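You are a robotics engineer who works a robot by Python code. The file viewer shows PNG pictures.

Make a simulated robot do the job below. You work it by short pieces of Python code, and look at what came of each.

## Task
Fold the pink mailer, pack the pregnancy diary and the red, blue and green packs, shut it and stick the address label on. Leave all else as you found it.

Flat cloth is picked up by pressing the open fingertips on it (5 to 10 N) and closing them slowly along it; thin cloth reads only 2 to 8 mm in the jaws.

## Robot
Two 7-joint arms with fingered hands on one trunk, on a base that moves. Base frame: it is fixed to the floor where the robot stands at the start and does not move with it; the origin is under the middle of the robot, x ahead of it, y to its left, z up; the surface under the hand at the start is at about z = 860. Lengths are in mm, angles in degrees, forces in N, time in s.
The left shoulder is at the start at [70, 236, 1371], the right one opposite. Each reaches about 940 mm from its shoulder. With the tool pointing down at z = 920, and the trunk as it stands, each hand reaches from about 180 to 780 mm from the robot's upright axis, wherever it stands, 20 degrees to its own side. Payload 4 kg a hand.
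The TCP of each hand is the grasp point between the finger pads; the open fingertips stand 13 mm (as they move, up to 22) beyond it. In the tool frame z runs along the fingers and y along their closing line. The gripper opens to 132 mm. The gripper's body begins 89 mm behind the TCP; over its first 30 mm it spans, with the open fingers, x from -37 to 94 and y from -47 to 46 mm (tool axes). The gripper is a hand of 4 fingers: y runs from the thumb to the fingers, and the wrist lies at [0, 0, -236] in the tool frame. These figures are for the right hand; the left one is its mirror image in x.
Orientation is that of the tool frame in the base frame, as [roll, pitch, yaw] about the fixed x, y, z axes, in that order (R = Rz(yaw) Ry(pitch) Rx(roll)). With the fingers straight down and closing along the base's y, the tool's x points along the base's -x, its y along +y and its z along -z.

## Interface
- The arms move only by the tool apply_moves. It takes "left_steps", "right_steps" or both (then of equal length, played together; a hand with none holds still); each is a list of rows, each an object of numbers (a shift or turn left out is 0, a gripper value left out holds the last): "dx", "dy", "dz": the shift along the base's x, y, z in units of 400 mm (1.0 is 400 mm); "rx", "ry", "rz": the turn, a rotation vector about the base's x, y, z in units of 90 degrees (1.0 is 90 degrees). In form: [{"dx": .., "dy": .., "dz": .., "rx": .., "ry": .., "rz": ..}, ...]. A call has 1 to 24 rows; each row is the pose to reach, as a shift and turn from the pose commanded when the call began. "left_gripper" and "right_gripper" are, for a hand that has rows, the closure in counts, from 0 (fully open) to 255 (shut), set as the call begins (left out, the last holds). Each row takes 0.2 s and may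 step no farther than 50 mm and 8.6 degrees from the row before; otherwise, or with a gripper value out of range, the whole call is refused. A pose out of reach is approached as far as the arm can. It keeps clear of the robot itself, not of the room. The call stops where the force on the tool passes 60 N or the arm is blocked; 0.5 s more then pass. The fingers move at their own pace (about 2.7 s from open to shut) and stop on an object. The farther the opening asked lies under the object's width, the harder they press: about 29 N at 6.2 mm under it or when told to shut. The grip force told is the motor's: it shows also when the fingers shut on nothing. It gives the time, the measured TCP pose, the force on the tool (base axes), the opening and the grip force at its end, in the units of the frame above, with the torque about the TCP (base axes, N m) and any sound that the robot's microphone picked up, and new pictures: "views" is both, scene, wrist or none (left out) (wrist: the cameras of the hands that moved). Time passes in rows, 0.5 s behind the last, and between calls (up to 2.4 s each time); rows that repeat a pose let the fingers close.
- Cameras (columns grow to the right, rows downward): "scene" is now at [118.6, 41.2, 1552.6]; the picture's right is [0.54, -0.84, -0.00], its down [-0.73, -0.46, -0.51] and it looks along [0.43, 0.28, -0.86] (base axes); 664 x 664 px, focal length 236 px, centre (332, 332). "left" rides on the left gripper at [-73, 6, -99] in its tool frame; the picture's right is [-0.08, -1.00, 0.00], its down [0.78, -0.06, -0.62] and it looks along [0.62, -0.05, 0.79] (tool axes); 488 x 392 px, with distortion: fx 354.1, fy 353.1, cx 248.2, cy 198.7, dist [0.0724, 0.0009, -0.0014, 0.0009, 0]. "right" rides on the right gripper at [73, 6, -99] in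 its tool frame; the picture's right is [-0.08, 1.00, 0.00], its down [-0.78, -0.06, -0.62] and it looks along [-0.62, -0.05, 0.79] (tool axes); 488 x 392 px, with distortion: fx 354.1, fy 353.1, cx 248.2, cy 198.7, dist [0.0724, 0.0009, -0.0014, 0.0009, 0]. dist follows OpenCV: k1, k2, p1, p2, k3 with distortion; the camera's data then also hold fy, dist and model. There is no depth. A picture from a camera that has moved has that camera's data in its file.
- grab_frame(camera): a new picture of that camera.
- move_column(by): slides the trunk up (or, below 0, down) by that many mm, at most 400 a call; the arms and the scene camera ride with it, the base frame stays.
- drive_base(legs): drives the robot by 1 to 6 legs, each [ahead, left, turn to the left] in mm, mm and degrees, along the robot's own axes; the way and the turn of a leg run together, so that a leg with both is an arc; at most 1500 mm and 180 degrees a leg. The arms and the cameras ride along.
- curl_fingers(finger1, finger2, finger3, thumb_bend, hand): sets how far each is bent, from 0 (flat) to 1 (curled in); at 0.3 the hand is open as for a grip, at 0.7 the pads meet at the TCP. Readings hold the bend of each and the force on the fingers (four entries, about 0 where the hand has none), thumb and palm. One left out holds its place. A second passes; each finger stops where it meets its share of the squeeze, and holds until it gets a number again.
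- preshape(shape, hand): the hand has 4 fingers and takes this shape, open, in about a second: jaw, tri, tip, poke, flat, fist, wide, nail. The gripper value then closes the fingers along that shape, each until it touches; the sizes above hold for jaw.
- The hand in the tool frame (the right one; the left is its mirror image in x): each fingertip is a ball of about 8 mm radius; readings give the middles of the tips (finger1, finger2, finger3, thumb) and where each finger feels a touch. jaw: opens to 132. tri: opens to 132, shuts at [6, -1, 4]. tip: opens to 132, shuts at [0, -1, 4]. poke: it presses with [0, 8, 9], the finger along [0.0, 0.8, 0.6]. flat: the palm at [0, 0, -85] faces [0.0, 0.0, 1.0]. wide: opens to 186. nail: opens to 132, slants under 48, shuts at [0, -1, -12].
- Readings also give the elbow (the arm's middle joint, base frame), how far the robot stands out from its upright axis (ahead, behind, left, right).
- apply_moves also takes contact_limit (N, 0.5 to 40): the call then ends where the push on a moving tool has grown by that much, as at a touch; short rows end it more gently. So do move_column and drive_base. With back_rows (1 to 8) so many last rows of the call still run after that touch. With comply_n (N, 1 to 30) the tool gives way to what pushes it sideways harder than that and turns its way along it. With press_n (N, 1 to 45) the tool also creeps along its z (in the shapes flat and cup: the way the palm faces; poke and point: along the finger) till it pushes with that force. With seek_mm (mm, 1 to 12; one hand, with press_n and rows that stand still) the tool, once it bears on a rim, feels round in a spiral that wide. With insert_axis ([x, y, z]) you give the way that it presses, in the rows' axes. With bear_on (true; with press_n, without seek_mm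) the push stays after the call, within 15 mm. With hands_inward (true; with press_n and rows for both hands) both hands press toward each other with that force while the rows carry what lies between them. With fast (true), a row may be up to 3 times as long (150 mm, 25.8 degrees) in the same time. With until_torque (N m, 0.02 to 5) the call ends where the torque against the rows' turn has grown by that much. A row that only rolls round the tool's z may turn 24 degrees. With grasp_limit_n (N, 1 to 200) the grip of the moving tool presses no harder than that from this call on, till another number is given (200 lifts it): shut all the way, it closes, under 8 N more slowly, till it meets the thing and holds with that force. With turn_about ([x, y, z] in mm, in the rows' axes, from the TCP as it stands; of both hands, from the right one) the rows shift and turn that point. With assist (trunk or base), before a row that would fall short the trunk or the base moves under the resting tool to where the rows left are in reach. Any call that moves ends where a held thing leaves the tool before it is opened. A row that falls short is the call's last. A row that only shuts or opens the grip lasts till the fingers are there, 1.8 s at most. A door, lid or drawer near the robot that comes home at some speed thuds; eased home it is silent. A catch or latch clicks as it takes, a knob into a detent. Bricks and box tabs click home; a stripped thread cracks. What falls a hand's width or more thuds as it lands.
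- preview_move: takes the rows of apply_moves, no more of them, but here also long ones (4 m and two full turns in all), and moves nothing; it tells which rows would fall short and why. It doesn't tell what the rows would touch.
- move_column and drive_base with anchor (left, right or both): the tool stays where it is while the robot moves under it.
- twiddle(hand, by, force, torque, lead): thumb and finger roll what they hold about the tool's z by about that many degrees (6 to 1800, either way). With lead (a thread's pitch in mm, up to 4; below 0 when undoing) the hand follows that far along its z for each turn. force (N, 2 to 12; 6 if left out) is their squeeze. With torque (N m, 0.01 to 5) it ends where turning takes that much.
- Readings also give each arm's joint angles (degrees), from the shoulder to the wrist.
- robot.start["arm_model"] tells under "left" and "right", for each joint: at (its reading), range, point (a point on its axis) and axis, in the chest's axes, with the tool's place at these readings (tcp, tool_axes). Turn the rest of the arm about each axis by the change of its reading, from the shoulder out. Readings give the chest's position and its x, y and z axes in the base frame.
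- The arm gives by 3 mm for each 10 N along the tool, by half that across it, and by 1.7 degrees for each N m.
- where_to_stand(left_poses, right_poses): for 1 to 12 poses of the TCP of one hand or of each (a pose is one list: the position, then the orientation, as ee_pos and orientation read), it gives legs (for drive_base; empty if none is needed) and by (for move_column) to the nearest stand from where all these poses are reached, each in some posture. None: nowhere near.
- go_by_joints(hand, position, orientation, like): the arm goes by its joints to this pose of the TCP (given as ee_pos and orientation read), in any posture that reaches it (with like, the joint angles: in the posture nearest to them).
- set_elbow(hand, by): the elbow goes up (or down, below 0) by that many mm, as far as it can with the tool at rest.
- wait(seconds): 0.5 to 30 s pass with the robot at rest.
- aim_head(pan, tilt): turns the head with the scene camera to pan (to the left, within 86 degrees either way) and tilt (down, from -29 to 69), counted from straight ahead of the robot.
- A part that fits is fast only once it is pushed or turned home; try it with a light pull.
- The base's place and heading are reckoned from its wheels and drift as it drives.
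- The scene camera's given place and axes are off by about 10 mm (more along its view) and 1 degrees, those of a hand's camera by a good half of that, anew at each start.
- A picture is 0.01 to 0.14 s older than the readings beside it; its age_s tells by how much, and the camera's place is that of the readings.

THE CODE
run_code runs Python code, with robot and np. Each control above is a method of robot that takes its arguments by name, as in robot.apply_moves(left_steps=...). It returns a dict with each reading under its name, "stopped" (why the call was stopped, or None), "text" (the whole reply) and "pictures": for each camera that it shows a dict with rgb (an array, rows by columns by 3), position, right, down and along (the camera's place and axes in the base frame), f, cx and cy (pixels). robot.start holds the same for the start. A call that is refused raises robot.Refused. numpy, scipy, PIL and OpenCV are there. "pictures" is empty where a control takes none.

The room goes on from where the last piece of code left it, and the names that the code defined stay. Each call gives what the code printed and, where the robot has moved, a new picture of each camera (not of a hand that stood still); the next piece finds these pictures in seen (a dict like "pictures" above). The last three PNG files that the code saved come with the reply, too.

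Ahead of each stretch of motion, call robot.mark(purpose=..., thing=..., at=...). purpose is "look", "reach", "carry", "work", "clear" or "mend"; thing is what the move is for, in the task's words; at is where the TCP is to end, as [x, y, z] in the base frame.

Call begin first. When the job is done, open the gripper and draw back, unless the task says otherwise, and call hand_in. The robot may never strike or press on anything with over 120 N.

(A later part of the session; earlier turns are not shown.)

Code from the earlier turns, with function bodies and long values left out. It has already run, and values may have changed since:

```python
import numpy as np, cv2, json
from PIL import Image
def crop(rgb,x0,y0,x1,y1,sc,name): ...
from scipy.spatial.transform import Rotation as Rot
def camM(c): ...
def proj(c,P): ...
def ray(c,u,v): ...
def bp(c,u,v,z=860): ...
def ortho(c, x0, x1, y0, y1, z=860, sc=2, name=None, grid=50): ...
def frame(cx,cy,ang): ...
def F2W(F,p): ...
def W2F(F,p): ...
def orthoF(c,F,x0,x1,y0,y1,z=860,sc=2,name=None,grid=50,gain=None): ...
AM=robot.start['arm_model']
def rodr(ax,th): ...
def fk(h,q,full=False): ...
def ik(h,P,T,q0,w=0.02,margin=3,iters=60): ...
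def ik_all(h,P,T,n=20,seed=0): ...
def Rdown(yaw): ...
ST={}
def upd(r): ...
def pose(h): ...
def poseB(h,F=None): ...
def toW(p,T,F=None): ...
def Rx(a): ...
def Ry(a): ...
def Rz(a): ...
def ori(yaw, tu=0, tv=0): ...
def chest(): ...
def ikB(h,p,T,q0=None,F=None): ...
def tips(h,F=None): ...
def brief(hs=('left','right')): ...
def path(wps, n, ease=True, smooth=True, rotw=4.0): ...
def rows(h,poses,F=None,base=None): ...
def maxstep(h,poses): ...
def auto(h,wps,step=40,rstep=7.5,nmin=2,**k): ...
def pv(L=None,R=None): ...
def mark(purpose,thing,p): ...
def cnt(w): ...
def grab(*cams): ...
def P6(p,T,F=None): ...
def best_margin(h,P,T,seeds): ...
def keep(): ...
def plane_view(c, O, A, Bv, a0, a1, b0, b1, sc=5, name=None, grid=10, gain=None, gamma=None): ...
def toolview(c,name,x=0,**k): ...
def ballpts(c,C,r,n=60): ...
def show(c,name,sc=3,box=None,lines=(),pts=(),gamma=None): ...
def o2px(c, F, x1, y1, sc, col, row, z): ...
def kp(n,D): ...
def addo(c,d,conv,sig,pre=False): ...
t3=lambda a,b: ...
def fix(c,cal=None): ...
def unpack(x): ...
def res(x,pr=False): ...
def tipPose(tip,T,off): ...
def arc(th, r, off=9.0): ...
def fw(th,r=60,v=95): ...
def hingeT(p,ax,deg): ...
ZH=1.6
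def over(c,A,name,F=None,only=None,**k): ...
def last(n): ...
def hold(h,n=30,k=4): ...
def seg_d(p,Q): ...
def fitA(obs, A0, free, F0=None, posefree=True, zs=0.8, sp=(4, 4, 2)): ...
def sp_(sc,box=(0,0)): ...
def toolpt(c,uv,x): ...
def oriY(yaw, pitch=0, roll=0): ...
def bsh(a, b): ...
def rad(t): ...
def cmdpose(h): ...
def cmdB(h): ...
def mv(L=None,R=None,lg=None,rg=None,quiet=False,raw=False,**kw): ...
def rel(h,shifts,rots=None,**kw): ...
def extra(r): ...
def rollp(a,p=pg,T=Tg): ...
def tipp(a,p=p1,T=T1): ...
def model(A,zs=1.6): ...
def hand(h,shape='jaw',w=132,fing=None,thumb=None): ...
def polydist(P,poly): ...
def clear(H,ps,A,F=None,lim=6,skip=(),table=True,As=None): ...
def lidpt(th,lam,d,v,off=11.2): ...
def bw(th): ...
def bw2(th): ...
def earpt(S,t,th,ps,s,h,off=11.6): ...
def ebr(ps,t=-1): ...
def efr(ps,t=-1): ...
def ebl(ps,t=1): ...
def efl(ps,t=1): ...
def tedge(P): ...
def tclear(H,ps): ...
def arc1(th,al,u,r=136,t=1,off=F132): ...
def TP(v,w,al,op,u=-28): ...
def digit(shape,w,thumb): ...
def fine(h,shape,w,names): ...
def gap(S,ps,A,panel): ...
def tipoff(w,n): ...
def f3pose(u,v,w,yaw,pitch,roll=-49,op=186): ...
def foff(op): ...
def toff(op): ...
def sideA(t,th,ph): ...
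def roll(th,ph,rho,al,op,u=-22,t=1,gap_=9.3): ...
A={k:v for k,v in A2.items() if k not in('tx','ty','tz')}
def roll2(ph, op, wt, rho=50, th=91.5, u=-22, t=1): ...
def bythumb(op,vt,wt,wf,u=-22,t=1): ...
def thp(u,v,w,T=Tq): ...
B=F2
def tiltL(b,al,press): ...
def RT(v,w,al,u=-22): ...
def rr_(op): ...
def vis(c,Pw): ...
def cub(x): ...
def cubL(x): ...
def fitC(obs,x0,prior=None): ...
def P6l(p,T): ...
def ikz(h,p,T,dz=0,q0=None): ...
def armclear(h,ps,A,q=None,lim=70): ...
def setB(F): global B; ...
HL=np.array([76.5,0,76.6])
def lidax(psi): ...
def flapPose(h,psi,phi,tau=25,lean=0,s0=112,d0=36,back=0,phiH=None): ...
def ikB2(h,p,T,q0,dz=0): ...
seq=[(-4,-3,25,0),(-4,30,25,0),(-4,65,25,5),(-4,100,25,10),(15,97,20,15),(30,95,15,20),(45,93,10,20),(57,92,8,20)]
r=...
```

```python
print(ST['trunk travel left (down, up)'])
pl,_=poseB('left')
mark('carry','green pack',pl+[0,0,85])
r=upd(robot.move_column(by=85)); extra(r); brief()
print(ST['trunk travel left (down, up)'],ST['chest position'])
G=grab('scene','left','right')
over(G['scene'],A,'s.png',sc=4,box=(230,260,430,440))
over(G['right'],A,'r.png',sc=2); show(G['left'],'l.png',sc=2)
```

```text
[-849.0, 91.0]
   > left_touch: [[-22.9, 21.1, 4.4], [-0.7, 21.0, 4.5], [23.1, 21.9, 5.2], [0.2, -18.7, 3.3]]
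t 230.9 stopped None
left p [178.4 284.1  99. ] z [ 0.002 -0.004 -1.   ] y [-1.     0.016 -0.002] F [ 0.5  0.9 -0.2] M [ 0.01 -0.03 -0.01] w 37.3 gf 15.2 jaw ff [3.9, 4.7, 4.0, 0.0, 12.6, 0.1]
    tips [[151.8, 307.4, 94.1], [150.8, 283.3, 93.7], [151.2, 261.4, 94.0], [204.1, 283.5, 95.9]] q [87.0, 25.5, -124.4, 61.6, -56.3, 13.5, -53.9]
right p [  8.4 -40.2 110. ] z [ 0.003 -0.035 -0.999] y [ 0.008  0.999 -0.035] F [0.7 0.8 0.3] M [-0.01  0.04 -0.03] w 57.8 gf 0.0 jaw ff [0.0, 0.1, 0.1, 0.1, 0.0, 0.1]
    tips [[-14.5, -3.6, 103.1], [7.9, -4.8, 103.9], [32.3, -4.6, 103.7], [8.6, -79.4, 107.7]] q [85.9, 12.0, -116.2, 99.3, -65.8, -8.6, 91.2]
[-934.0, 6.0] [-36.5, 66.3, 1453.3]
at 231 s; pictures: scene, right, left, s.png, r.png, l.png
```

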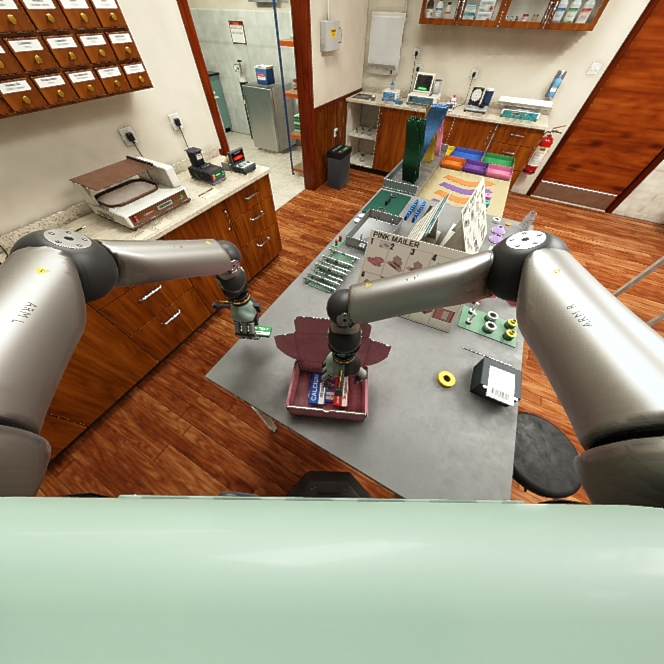

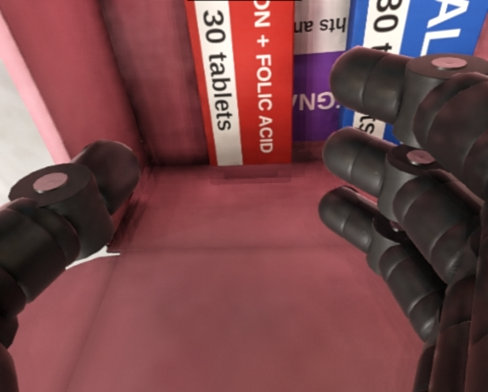

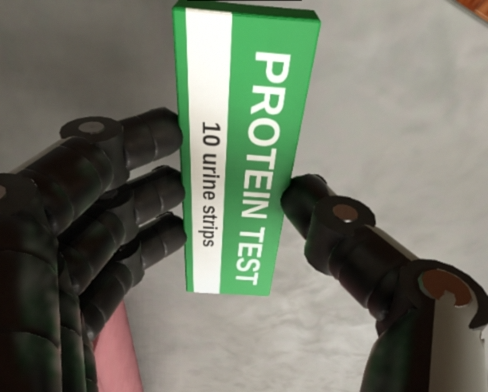

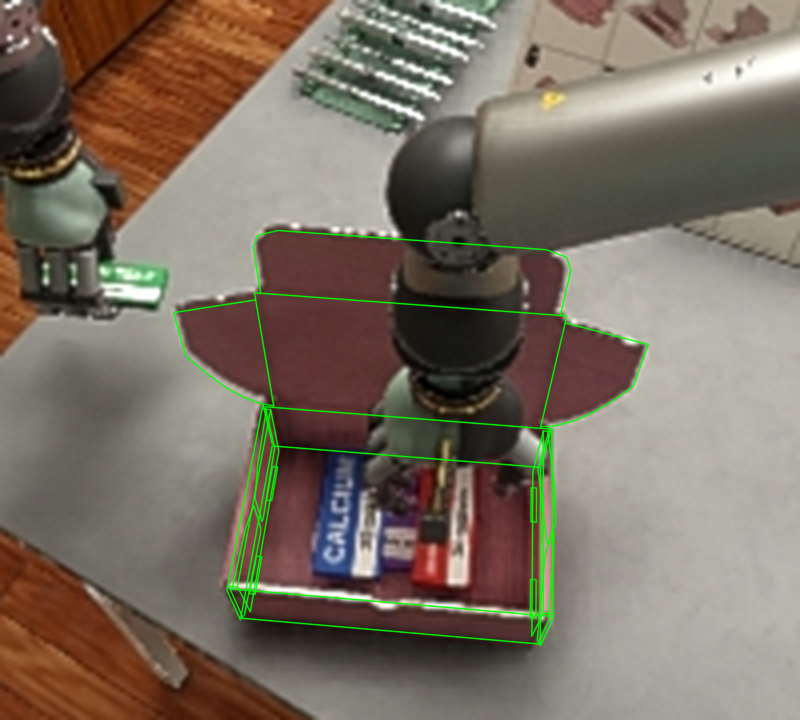

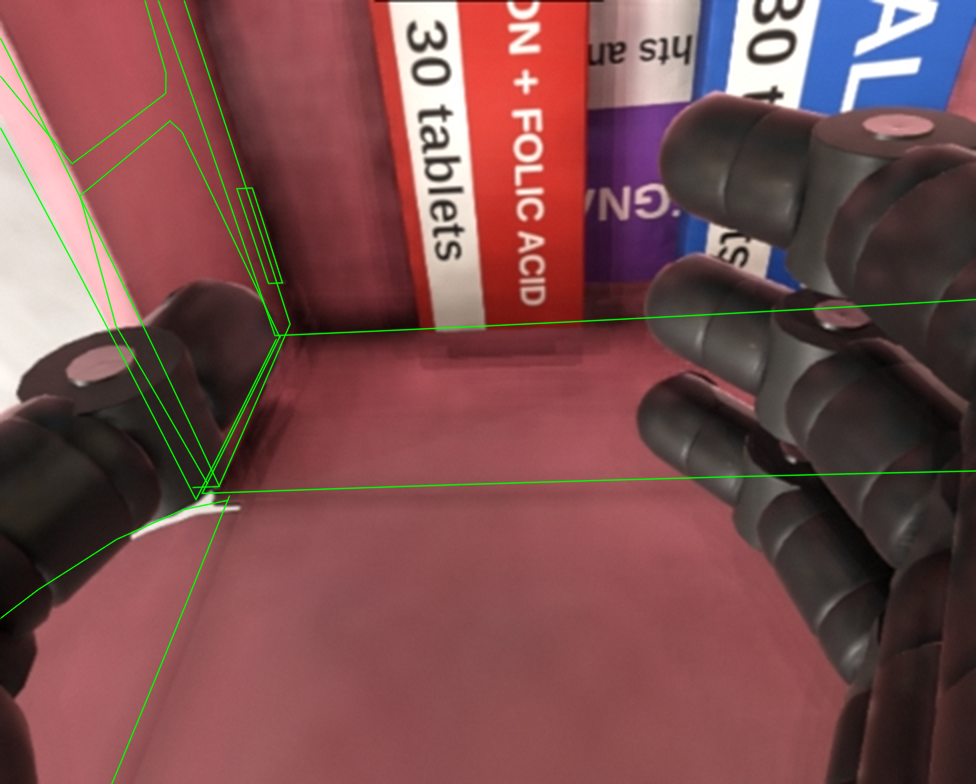

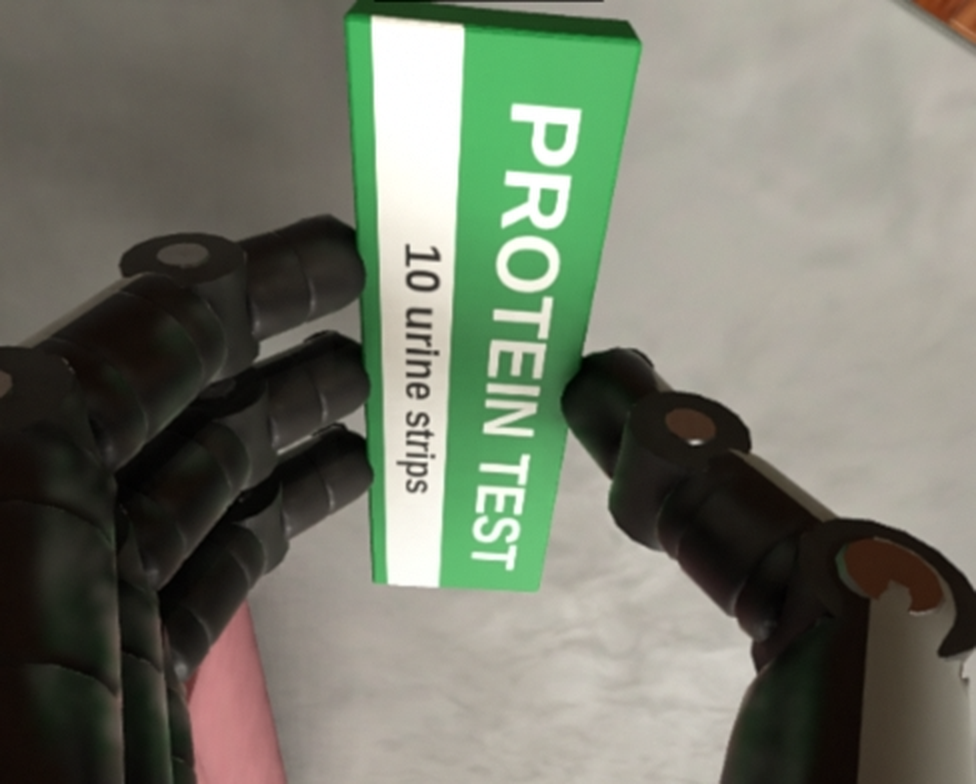

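```python
pl,Tl=poseB('left'); pr,Tr=poseB('right')
TL=oriY(180)
Lw=[(np.array([95,268,110.]),TL),(np.array([18,205,114.]),TL),(np.array([0,110,110.]),TL),(np.array([0,25,92.]),TL),(np.array([2,0,58.]),TL),(np.array([2,-1,39.5]),TL)]
L=path([(pl,Tl)]+Lw,20)
pf,Tf=flapPose('right',A['lid'],A['dR'],25,0)
from scipy.spatial.transform import Slerp
def sl(T0,T1,t): return Slerp([0,1],Rot.from_matrix([T0,T1]))([t]).as_matrix()[0]
Rw=[(np.array([4,-110,150.]),sl(Tr,Tf,0.3)),(np.array([22,-195,195.]),sl(Tr,Tf,0.68)),(np.array([70,-215,212.]),sl(Tr,Tf,0.95)),(pf+[0,-28,12],Tf),(pf,Tf)]
R=path([(pr,Tr)]+Rw,20)
print(maxstep('left',L),maxstep('right',R))
S,N=hand('left','jaw',37)
g=np.array([[x,y,9,5] for x in(-58,-30,0,30,58) for y in(-15,15)],float)
HG=(np.vstack([S,g]),np.r_[N,['green']*len(g)])
clear(HG,L,A,lim=14)
clear(hand('right','jaw',58),R,A,lim=14)
SR,NR=hand('right','jaw',58)
print([int((np.linalg.norm((a[0]+HG[0][:,:3]@a[1].T)[:,None]-(b[0]+SR[:,:3]@b[1].T)[None],axis=2)-HG[0][:,3][:,None]-SR[:,3][None]).min()) for a,b in zip(L,R)])
armclear('right',R,A); armclear('left',L,A)
pv(L=L,R=R)
```

```text
(np.float64(30.10347241692363), np.float64(0.3018995631135359)) (np.float64(26.078978483178204), np.float64(6.982064679048785))
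0 [175.0, 284.0, 100.0] []
1 [165.0, 284.0, 101.0] []
2 [149.0, 282.0, 104.0] []
3 [128.0, 278.0, 107.0] []
4 [103.0, 270.0, 109.0] []
5 [78.0, 261.0, 111.0] []
6 [52.0, 245.0, 113.0] []
7 [31.0, 225.0, 114.0] []
8 [17.0, 203.0, 114.0] []
9 [10.0, 179.0, 114.0] ['dL:thp 12']
10 [4.0, 151.0, 112.0] []
11 [0.0, 122.0, 111.0] []
12 [0.0, 94.0, 109.0] []
13 [0.0, 65.0, 104.0] ['L:green 13', 'sL:green 14']
14 [0.0, 38.0, 97.0] []
15 [0.0, 17.0, 86.0] []
16 [2.0, 3.0, 67.0] []
17 [2.0, -0.0, 52.0] []
18 [2.0, -1.0, 43.0] []
19 [2.0, -1.0, 40.0] []
0 [8.0, -42.0, 111.0] ['tuck:lamp 13']
1 [7.0, -48.0, 115.0] []
2 [6.0, -58.0, 120.0] []
3 [5.0, -71.0, 128.0] []
4 [4.0, -88.0, 138.0] []
5 [4.0, -105.0, 147.0] []
6 [4.0, -122.0, 156.0] []
7 [6.0, -141.0, 166.0] []
8 [10.0, -160.0, 175.0] []
9 [14.0, -177.0, 184.0] []
10 [19.0, -190.0, 192.0] []
11 [26.0, -199.0, 198.0] []
12 [38.0, -206.0, 204.0] []
13 [53.0, -212.0, 209.0] []
14 [67.0, -215.0, 212.0] []
15 [80.0, -200.0, 209.0] []
16 [85.0, -175.0, 204.0] []
17 [85.0, -161.0, 198.0] []
18 [85.0, -152.0, 194.0] []
19 [85.0, -149.0, 192.0] []
[241, 243, 244, 247, 248, 249, 246, 244, 243, 238, 226, 210, 193, 173, 155, 124, 91, 77, 71, 69]
['tuck 86 (e0)', 'tuck 88 (e0)', 'tuck 92 (e0)', 'tuck 96 (e0)', 'tuck 102 (e0)', 'tuck 109 (e0)', 'tuck 120 (e0)', 'tuck 134 (e0)', 'tuck 150 (e0)', 'tuck 166 (e0)', 'tuck 179 (e0)', 'tuck 189 (e0)', 'tuck 197 (e0)', 'tuck 203 (e0)', 'tuck 207 (e0)', 'tuck 194 (e0)', 'tuck 170 (e0)', 'tuck 154 (e0)', 'tuck 145 (e0)', 'tuck 141 (e0)']
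['dL 165 (e0)', 'dL 160 (e0)', 'dL 153 (e0)', 'dL 144 (e0)', 'dL 136 (e0)', 'dL 130 (e0)', 'dL 125 (e0)', 'dL 124 (e0)', 'tuck 124 (e0)', 'tuck 111 (e0)', 'tuck 100 (e0)', 'tuck 94 (e0)', 'tuck 92 (e0)', 'tuck 92 (e0)', 'tuck 92 (e0)', 'tuck 90 (e0)', 'tuck 86 (e0)', 'tuck 85 (e0)', 'tuck 83 (e0)', 'tuck 83 (e0)']
every row is in reach
left fingertips at the last pose, as now bent (base frame): [[250.0, 351.0, 896.0], [264.0, 333.0, 896.0], [278.0, 314.0, 896.0], [306.0, 365.0, 898.0]]
right fingertips at the last pose, as now bent (base frame): [[425.0, 242.0, 1043.0], [413.0, 259.0, 1053.0], [400.0, 275.0, 1063.0], [470.0, 307.0, 1050.0]]
at 231 s; pictures: scene
```

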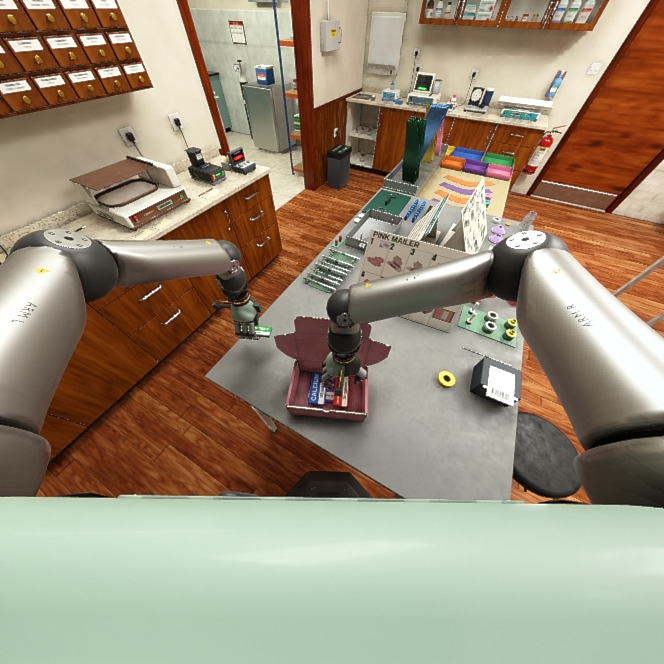

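```python
Lw=[(np.array([92,272,110.]),TL),(np.array([10,210,116.]),TL),(np.array([-2,110,113.]),TL),(np.array([0,22,94.]),TL),(np.array([2,0,58.]),TL),(np.array([2,-1,39.5]),TL)]
L=path([(pl,Tl)]+Lw,20)
print(maxstep('left',L))
mark('carry','green pack',L[-1][0])
r=mv(L=L,R=R,rg=cnt(48))
G=grab('scene','left','right')
over(G['scene'],A,'s.png',sc=4,box=(230,260,430,440))
over(G['right'],A,'r.png',sc=2); show(G['left'],'l.png',sc=2)
```

```text
(np.float64(31.991475722872224), np.float64(0.3028431922638202))
   > left_touch: [[-23.0, 21.0, 4.6], [0.1, 21.5, 5.7], [22.8, 21.1, 5.6], [0.4, -18.6, 2.4]]
t 236.0 stopped None
left p [ 2.2 -5.3 40.2] z [ 0.     0.002 -1.   ] y [-1.     0.001 -0.   ] F [-0.3  0.2  3.4] M [0.   0.04 0.  ] w 37.3 gf 14.8 jaw ff [4.4, 4.8, 4.4, 0.0, 13.4, 0.1]
    tips [[-23.9, 17.6, 35.1], [-25.4, -6.5, 34.9], [-24.7, -28.4, 35.2], [27.9, -5.5, 37.1]] q [76.7, 5.3, -118.2, 86.2, -59.9, -11.6, -12.8]
right p [  85.1 -150.9  194.4] z [-0.085  0.42  -0.904] y [-0.996 -0.053  0.07 ] F [-0.  -0.9  0.7] M [0.03 0.   0.02] w 48.1 gf 0.1 jaw ff [0.0, 0.0, 0.0, 0.1, 0.0, 0.0]
    tips [[53.9, -171.5, 182.7], [53.5, -149.7, 192.7], [52.0, -129.3, 200.9], [118.5, -148.3, 189.8]] q [97.0, 45.2, -121.2, 101.9, -44.1, 16.1, -30.1]
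at 236 s; pictures: scene, right, left, s.png, r.png, l.png
```

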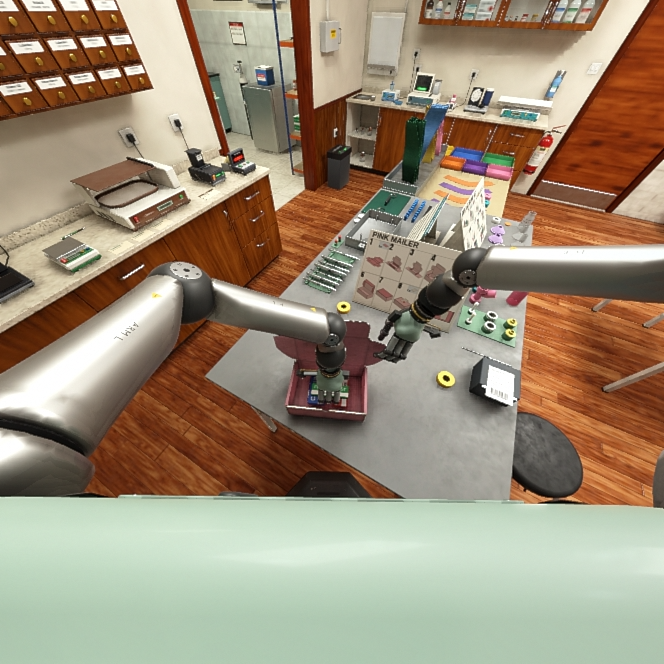

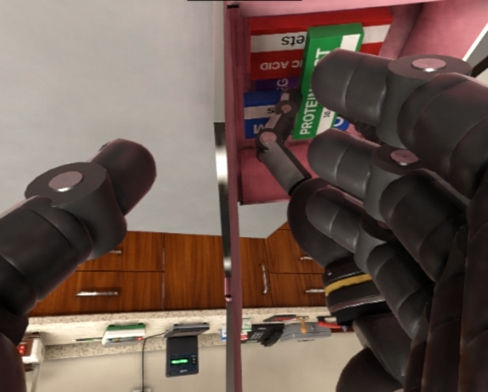

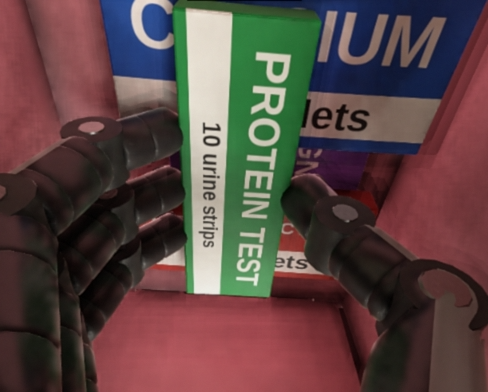

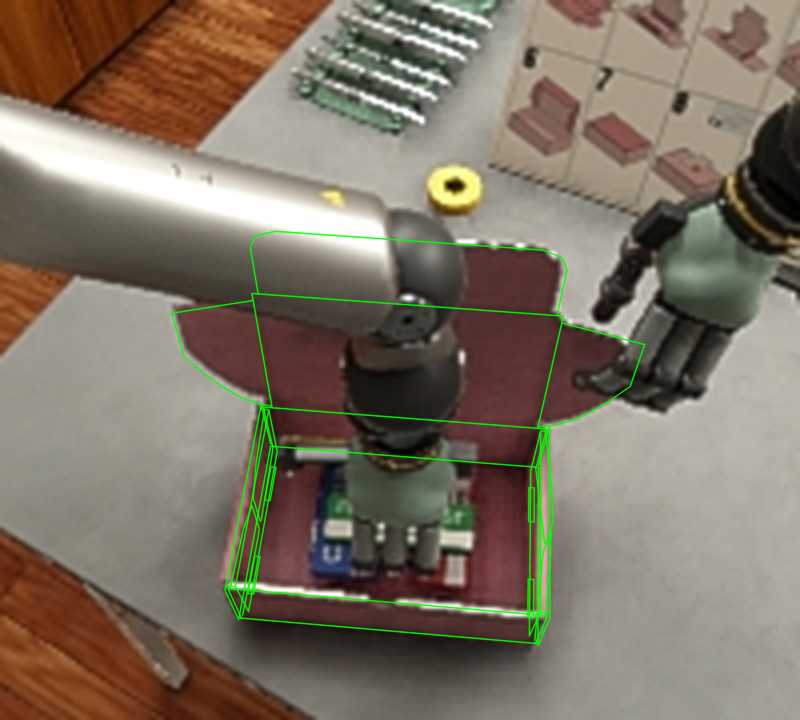

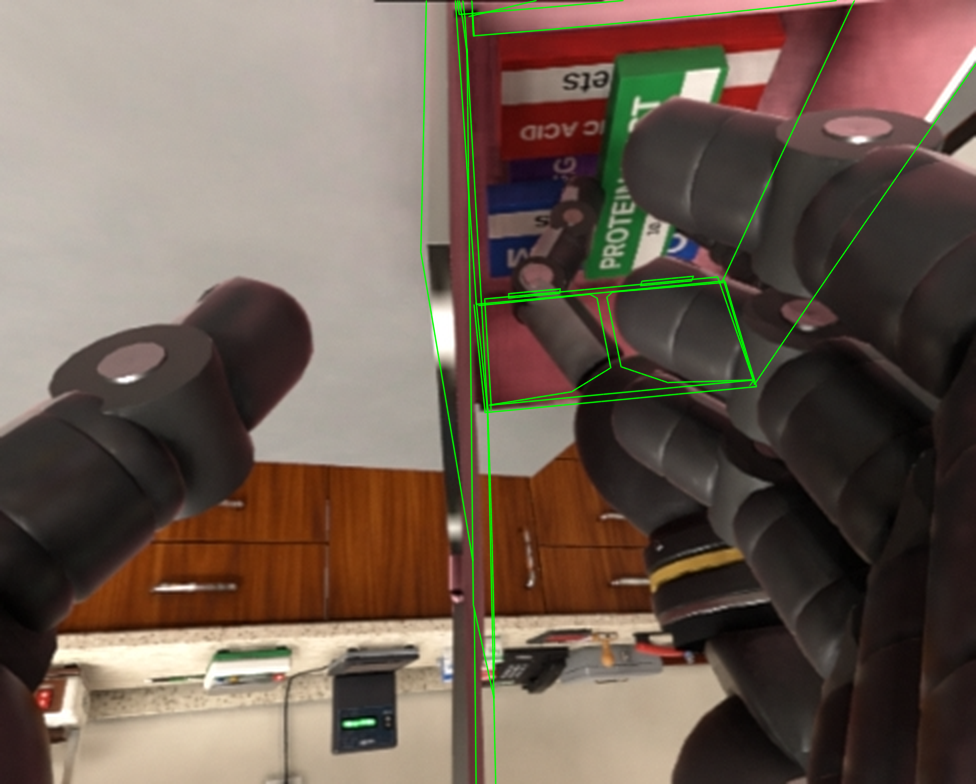

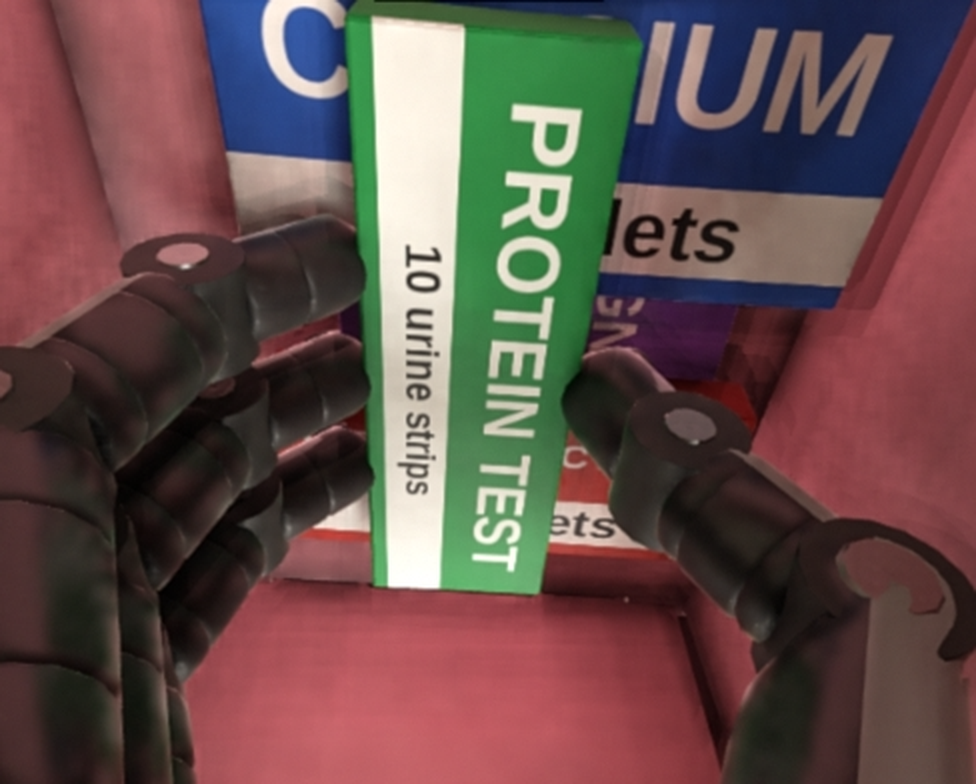

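```python
A['dR']=0
pl,Tl=poseB('left')
pf,Tf=flapPose('left',A['lid'],A['dL'],25,0)
Lw=[(pl+[-2,3,45],Tl),(np.array([0,50,125.]),sl(Tl,Tf,0.15)),(np.array([8,165,175.]),sl(Tl,Tf,0.6)),(np.array([30,208,203.]),sl(Tl,Tf,0.85)),(np.array([72,215,211.]),Tf),(pf+[0,28,11],Tf),(pf+[0,0,-1],Tf)]
L=[(pl,Tl)]*2+path([(pl,Tl)]+Lw,17)
print(maxstep('left',L))
clear(hand('left','jaw',48),L,A,lim=16)
armclear('left',L,A); pv(L=L)
```

```text
(np.float64(34.102167457176584), np.float64(3.4945769552534687))
0 [2.0, -5.0, 40.0] ['B:thp 13', 'lid:thp 12']
1 [2.0, -5.0, 40.0] ['B:thp 13', 'lid:thp 12']
2 [2.0, -5.0, 45.0] ['B:thm 15', 'lid:thp 13']
3 [1.0, -5.0, 58.0] ['lid:thp 14']
4 [0.0, -3.0, 78.0] []
5 [0.0, 7.0, 99.0] []
6 [0.0, 36.0, 117.0] []
7 [0.0, 64.0, 132.0] []
8 [1.0, 92.0, 145.0] []
9 [3.0, 121.0, 156.0] []
10 [6.0, 150.0, 167.0] []
11 [11.0, 176.0, 182.0] []
12 [23.0, 202.0, 198.0] []
13 [48.0, 212.0, 208.0] []
14 [74.0, 214.0, 211.0] []
15 [83.0, 184.0, 205.0] []
16 [83.0, 164.0, 199.0] []
17 [83.0, 153.0, 193.0] []
18 [83.0, 149.0, 191.0] []
['tuck 83 (e0)', 'tuck 83 (e0)', 'tuck 84 (e0)', 'tuck 86 (e0)', 'tuck 89 (e0)', 'tuck 91 (e0)', 'tuck 91 (e0)', 'tuck 92 (e0)', 'tuck 96 (e0)', 'tuck 110 (e0)', 'tuck 133 (e0)', 'tuck 161 (e0)', 'tuck 191 (e0)', 'tuck 203 (e0)', 'tuck 208 (e0)', 'tuck 178 (e0)', 'tuck 158 (e0)', 'tuck 145 (e0)', 'tuck 141 (e0)']
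every row is in reach
left fingertips at the last pose, as now bent (base frame): [[224.0, 520.0, 1040.0], [236.0, 503.0, 1050.0], [249.0, 487.0, 1060.0], [278.0, 536.0, 1048.0]]
at 236 s; pictures: scene
```

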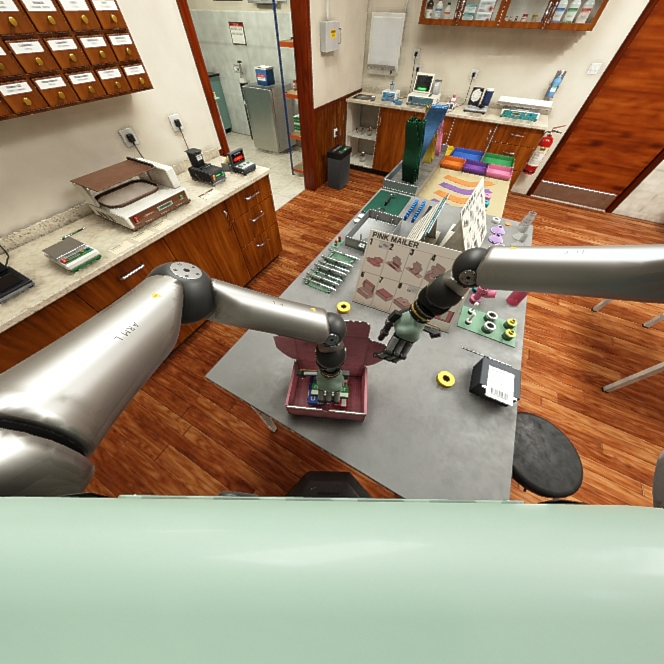

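```python
mark('reach','left dust flap of the pink mailer',L[-1][0])
r=mv(L=L,lg=cnt(48))
G=grab('scene','left','right')
over(G['scene'],A,'s.png',sc=4,box=(230,260,430,440))
over(G['right'],A,'r.png',sc=2); over(G['left'],A,'l.png',sc=2); brief()
```

```text
t 240.3 stopped None
left p [ 84.  152.2 192.6] z [-0.069 -0.419 -0.905] y [-0.997 -0.001  0.076] F [ 0.6  0.2 -0.1] M [-0.    0.03 -0.04] w 48.6 gf 0.0 jaw ff [0.0, 0.1, 0.1, 0.0, 0.1, 0.0]
    tips [[51.3, 170.9, 181.5], [51.6, 150.2, 190.4], [51.8, 128.6, 200.4], [116.4, 151.4, 187.4]] q [87.9, 42.7, -108.3, 92.9, -54.7, 17.5, -41.1]
t 240.3 stopped None
left p [ 84.  152.2 192.6] z [-0.069 -0.419 -0.905] y [-0.997 -0.001  0.076] F [ 0.6  0.2 -0.1] M [-0.    0.03 -0.04] w 48.6 gf 0.0 jaw ff [0.0, 0.1, 0.1, 0.0, 0.1, 0.0]
    tips [[51.3, 170.9, 181.5], [51.6, 150.2, 190.4], [51.8, 128.6, 200.4], [116.4, 151.4, 187.4]] q [87.9, 42.7, -108.3, 92.9, -54.7, 17.5, -41.1]
right p [  85.  -150.2  194.1] z [-0.087  0.418 -0.904] y [-0.996 -0.053  0.071] F [ 0.2  0.4 -0.4] M [-0.02 -0.01  0.03] w 48.1 gf 0.1 jaw ff [0.0, 0.0, 0.0, 0.0, 0.0, 0.1]
    tips [[53.8, -170.9, 182.4], [53.4, -149.1, 192.5], [51.9, -128.6, 200.6], [118.4, -147.6, 189.4]] q [96.3, 45.1, -121.4, 101.6, -43.5, 15.8, -30.5]
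at 240 s; pictures: scene, left, s.png, r.png, l.png
```

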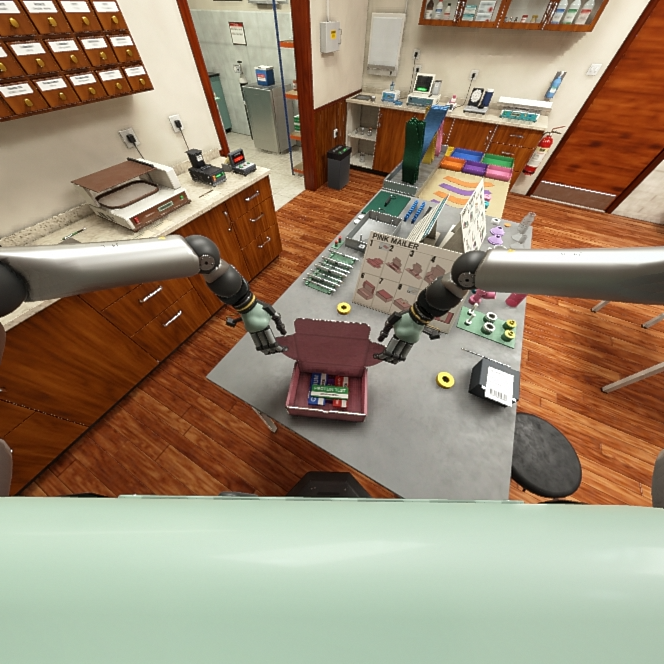

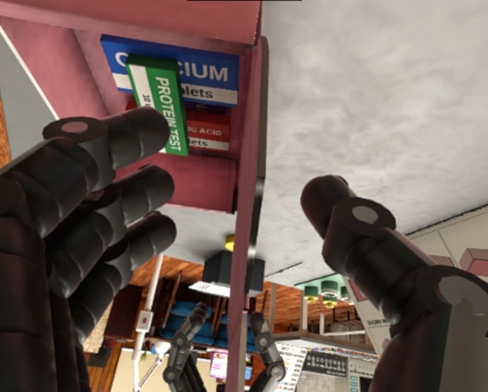

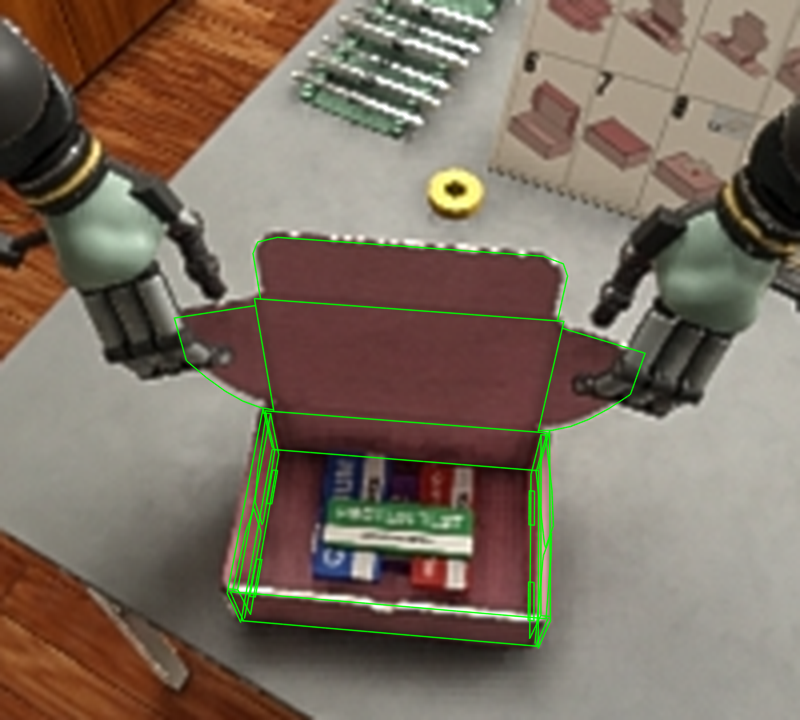

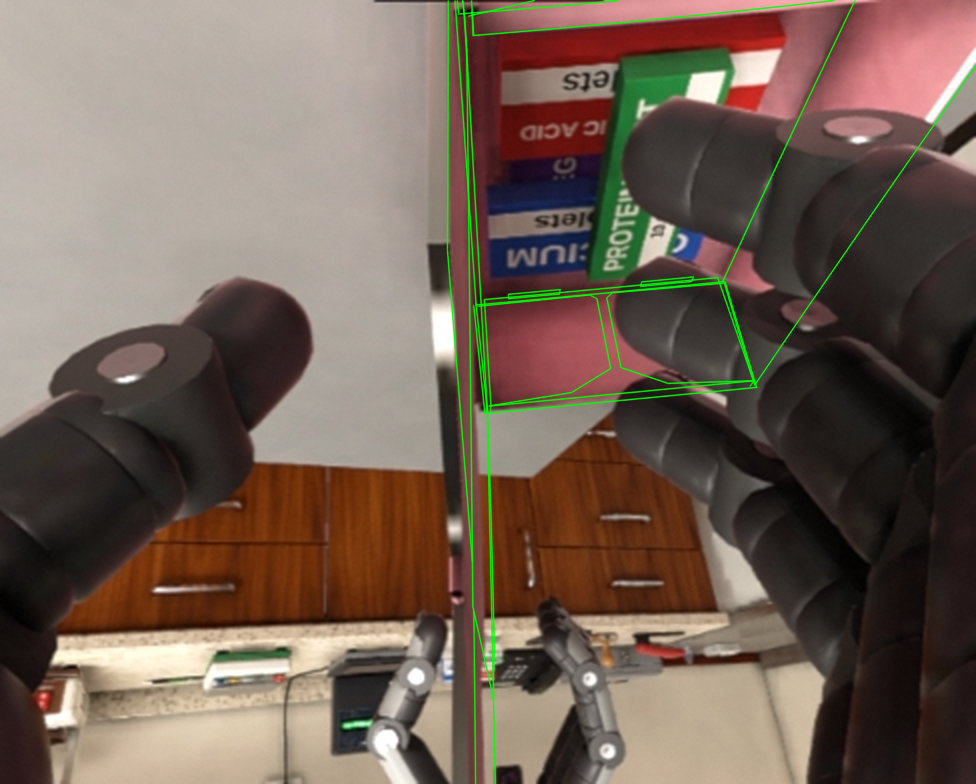

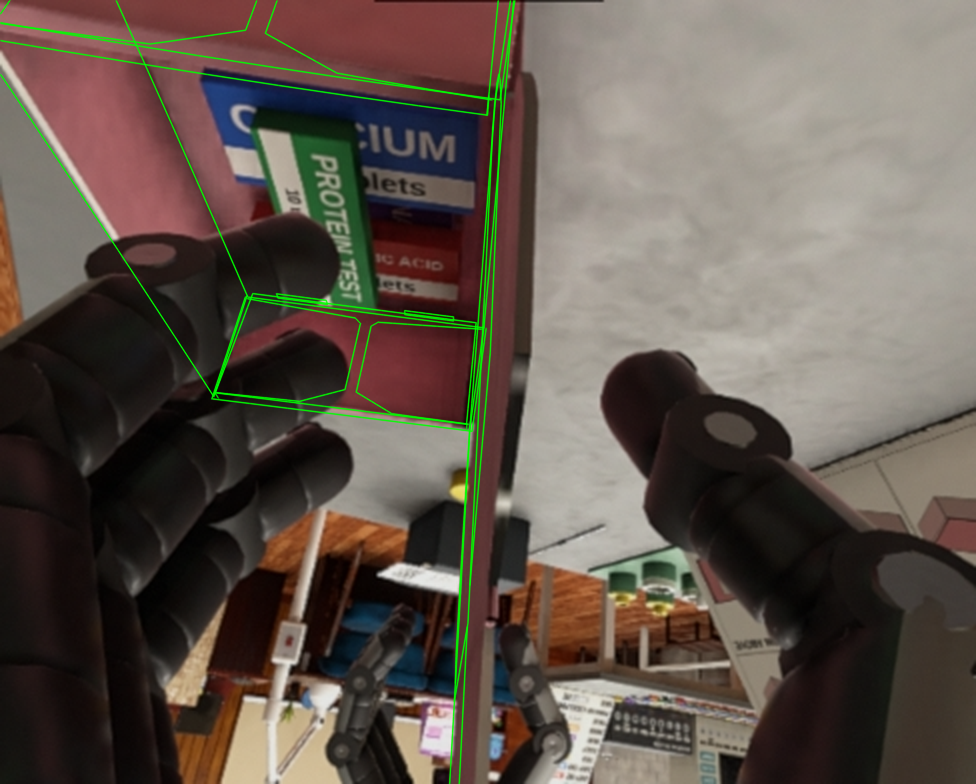

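```python
s2=sp_(2)
obs=[(G['left'],'dL',6,s2(523,356)),(G['left'],'dL',5,s2(530,86)),(G['left'],'dL',(6,7),s2(510,450)),
     (G['right'],'dR',6,s2(438,244)),(G['right'],'dR',(6,7),s2(449,450)),(G['right'],'dR',(5,6),s2(435,100))]
A1,F1=fitA(obs,A,['lid','dL','dR'],sp=(1.5,1.5,0.6))
a=over(G['left'],A1,None,F=F1,sc=3,box=(180,0,330,392)); b=over(G['right'],A1,None,F=F1,sc=3,box=(160,0,310,392))
a0=show(G['left'],None,sc=3,box=(180,0,330,392),gamma=0.7); b0=show(G['right'],None,sc=3,box=(160,0,310,392),gamma=0.7)
Image.fromarray(np.hstack([a0,a,b0,b])).save('a.png')
```

```text
pose [ 1.1 -0.1 -0.2] {'lid': np.float64(-4.7), 'dL': np.float64(-2.1), 'dR': np.float64(0.8)} res [ 0.8  0.1 -0.7  7.6 -0.5 -1.1  1.6  0.3  1.1]
at 240 s; pictures: a.png
```

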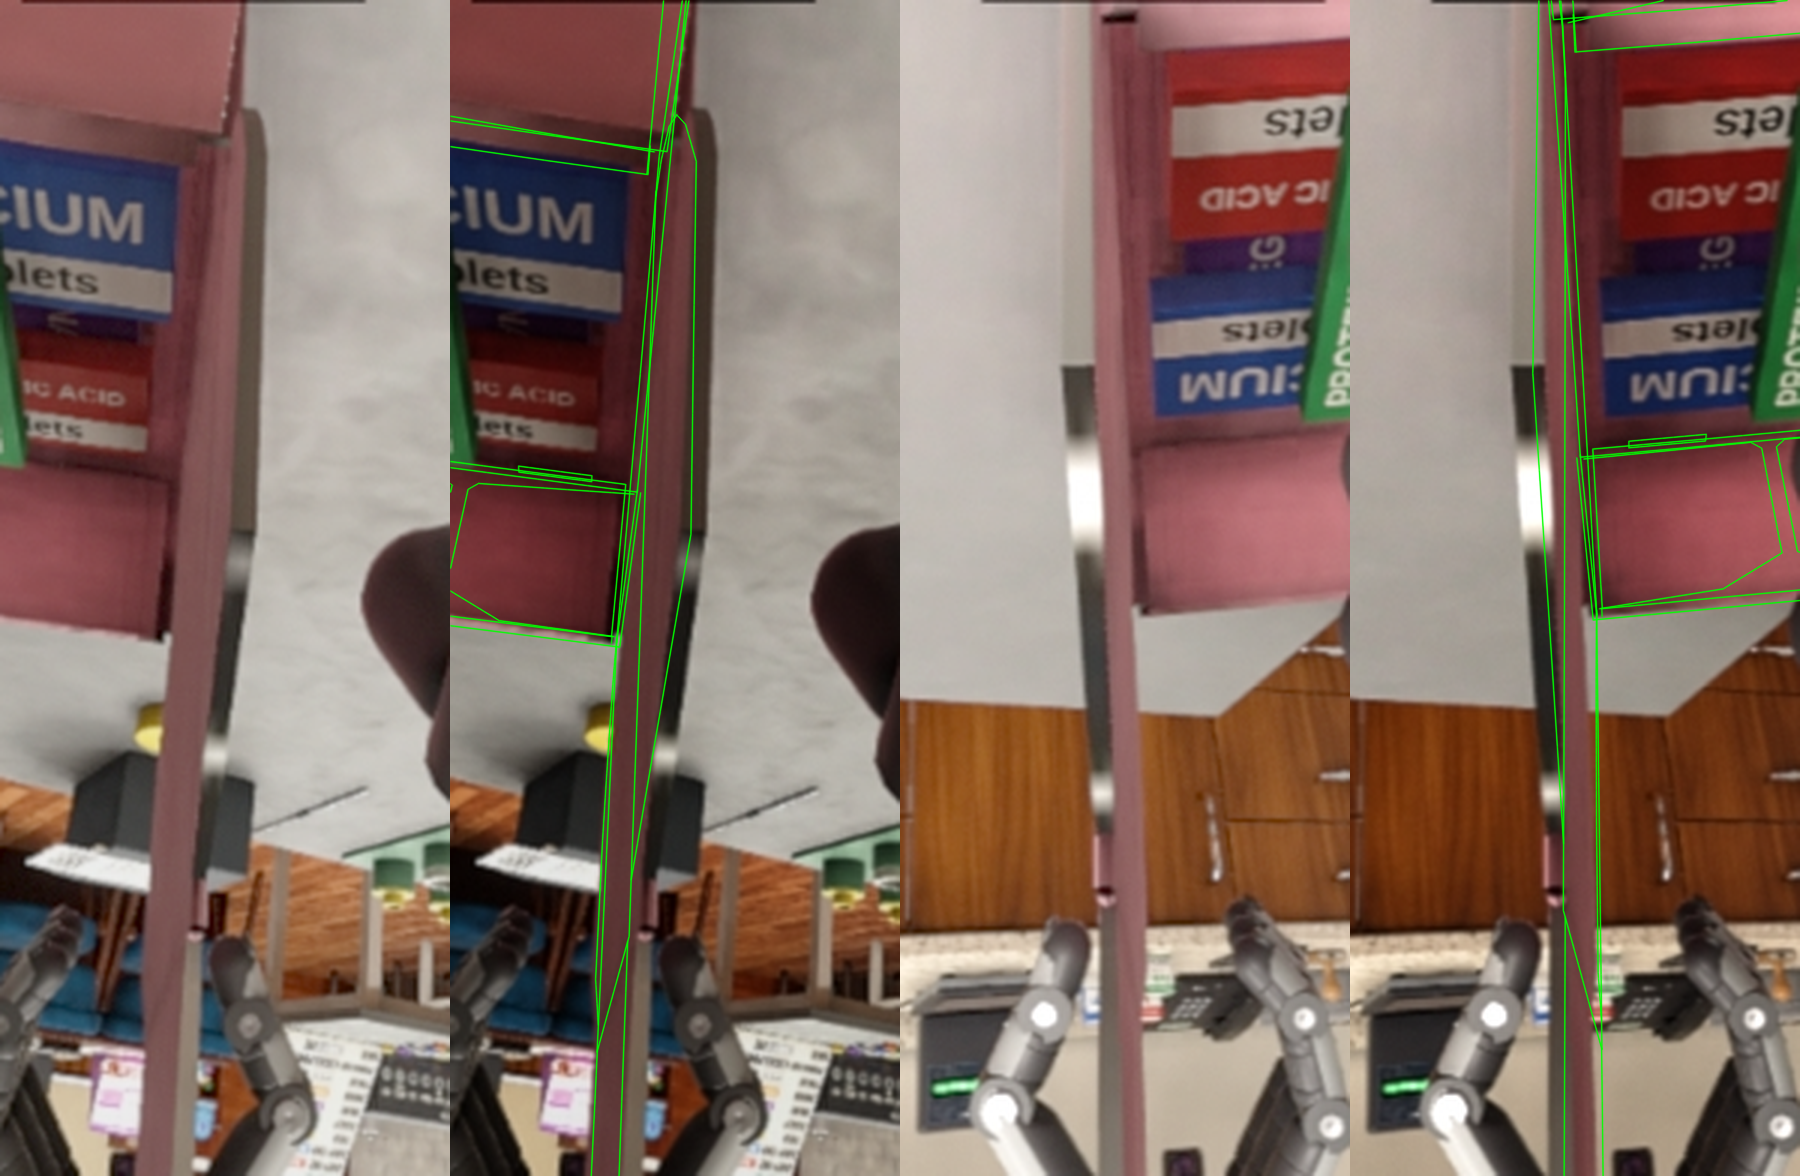

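```python
cl=lambda x,y:(x/3-0.5+180,y/3-0.5); cr=lambda x,y:((x-900)/3-0.5+160,y/3-0.5)
obs=[(G['left'],'dL',6,cl(243,533)),(G['left'],'dL',7,cl(201,880)),(G['left'],'lid',1,cl(197,935)),(G['left'],'dL',(5,6),cl(253,250)),
     (G['right'],'dR',6,cr(1078,367)),(G['right'],'dR',7,cr(1103,835)),(G['right'],'lid',2,cr(1105,895)),(G['right'],'dR',(5,6),cr(1076,150))]
A1,F1=fitA(obs,A,['lid','dL','dR'],sp=(1.5,2,0.6),zs=0.0)
m=model(A1,0.0)
for n in('dL','dR'): print(n,W2F(B,F2W(F1,m[n][[0,5,6,7]])).round(1).tolist())
```

```text
pose [ 0.5  0.1 -0.6] {'lid': np.float64(-5.0), 'dL': np.float64(-0.0), 'dR': np.float64(0.6)} res [ 0.8  0.8 -0.6  0.2  0.1  0.5 -1.3 -0.9  0.1  0.4  1.5 -0.3  3.1  1.1]
dL [[79.8, 110.3, 78.0], [86.0, 173.9, 140.7], [90.8, 173.9, 195.1], [92.1, 110.2, 217.4]]
dR [[77.5, -111.7, 78.0], [81.7, -175.4, 140.8], [86.5, -175.5, 195.2], [89.8, -111.8, 217.4]]
at 240 s; pictures: none, as the robot has not moved
```

```python
setB(F1); A=A1
print(ZH)
def flapPose(h,psi,phi,tau=25,lean=0,s0=112,d0=36,back=0,phiH=None,HLo=None):
    sg=1 if h=='left' else -1; s,n=lidax(psi); o=np.array([0,sg,0.])
    def em(ph):
        a=np.radians(ph); return np.cos(a)*o+np.sin(a)*n, -np.sin(a)*o+np.cos(a)*n
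    e,m=em(phi); P=(HL if HLo is None else HLo)+sg*np.array([0,111,0])+s0*s+d0*e-1.0*m
    e,m=em(phi if phiH is None else phiH)
    t=np.radians(tau); z=-np.cos(t)*s-np.sin(t)*e; y=m
    l=np.radians(lean); z,y=np.cos(l)*z+np.sin(l)*y, np.cos(l)*y-np.sin(l)*z
    T=np.c_[np.cross(y,z),y,z]
    return P-T@np.array([0,-1,4.5])-back*z,T
tg={}
for h,k in(('left','dL'),('right','dR')):
    tg[h]=flapPose(h,A['lid'],A[k],25,0,112,37); print(h,poseB(h)[0].round(1),tg[h][0].round(1),cmdB(h)[0].round(1))
L=path([poseB('left'),tg['left']],2,ease=False)+[tg['left']]*5
R=path([poseB('right'),tg['right']],2,ease=False)+[tg['right']]*5
mark('reach','dust flaps of the pink mailer',tg['left'][0])
r=mv(L=L,R=R,lg=255,rg=255,grasp_limit_n=22,raw=True)
```

```text
1.6
left [ 81.9 152.9 192.6] [ 86.7 149.9 192.2] [ 81.9 152.9 192.6]
right [  86.1 -149.4  194.1] [  86.3 -149.9  192.3] [  86.1 -149.4  194.1]
   > left_mean force: [0.05, -0.01, 0.0]
   > left_touch: [[-22.6, -2.2, 3.7], [0.3, -1.4, 5.1], [22.1, -1.6, 4.4], [0.7, -5.3, 2.2]]
   > right_mean force: [-0.13, 0.01, -0.18]
   > right_touch: [[22.6, -0.5, 4.2], [-0.1, -1.1, 3.1], [-22.7, -1.4, 3.9], [0.3, -4.0, 2.3]]
t 242.9 stopped None
left p [ 87.4 149.8 191.3] z [-0.079 -0.422 -0.903] y [-0.996  0.004  0.085] F [-0.5 -0.9  0.7] M [ 0.01  0.04 -0.02] w 1.8 gf 21.6 jaw ff [1.3, 3.1, 1.1, 0.1, 6.2, 0.1]
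    tips [[81.3, 168.3, 177.9], [83.2, 148.2, 187.4], [82.5, 127.0, 197.2], [99.2, 147.9, 188.1]] q [88.0, 41.2, -108.5, 90.8, -55.2, 18.9, -42.1]
right p [  84.4 -148.9  191.9] z [-0.076  0.425 -0.902] y [-0.996  0.007  0.087] F [0.  1.4 0.6] M [0.03 0.   0.04] w 3.3 gf 22.0 jaw ff [4.2, 2.9, 5.4, 0.1, 12.4, 0.1]
    tips [[78.2, -168.6, 178.8], [79.3, -147.1, 188.3], [80.5, -125.6, 197.9], [95.7, -148.4, 189.5]] q [95.4, 45.9, -120.6, 102.2, -43.3, 14.5, -26.8]
at 243 s; pictures: scene, right, left
```

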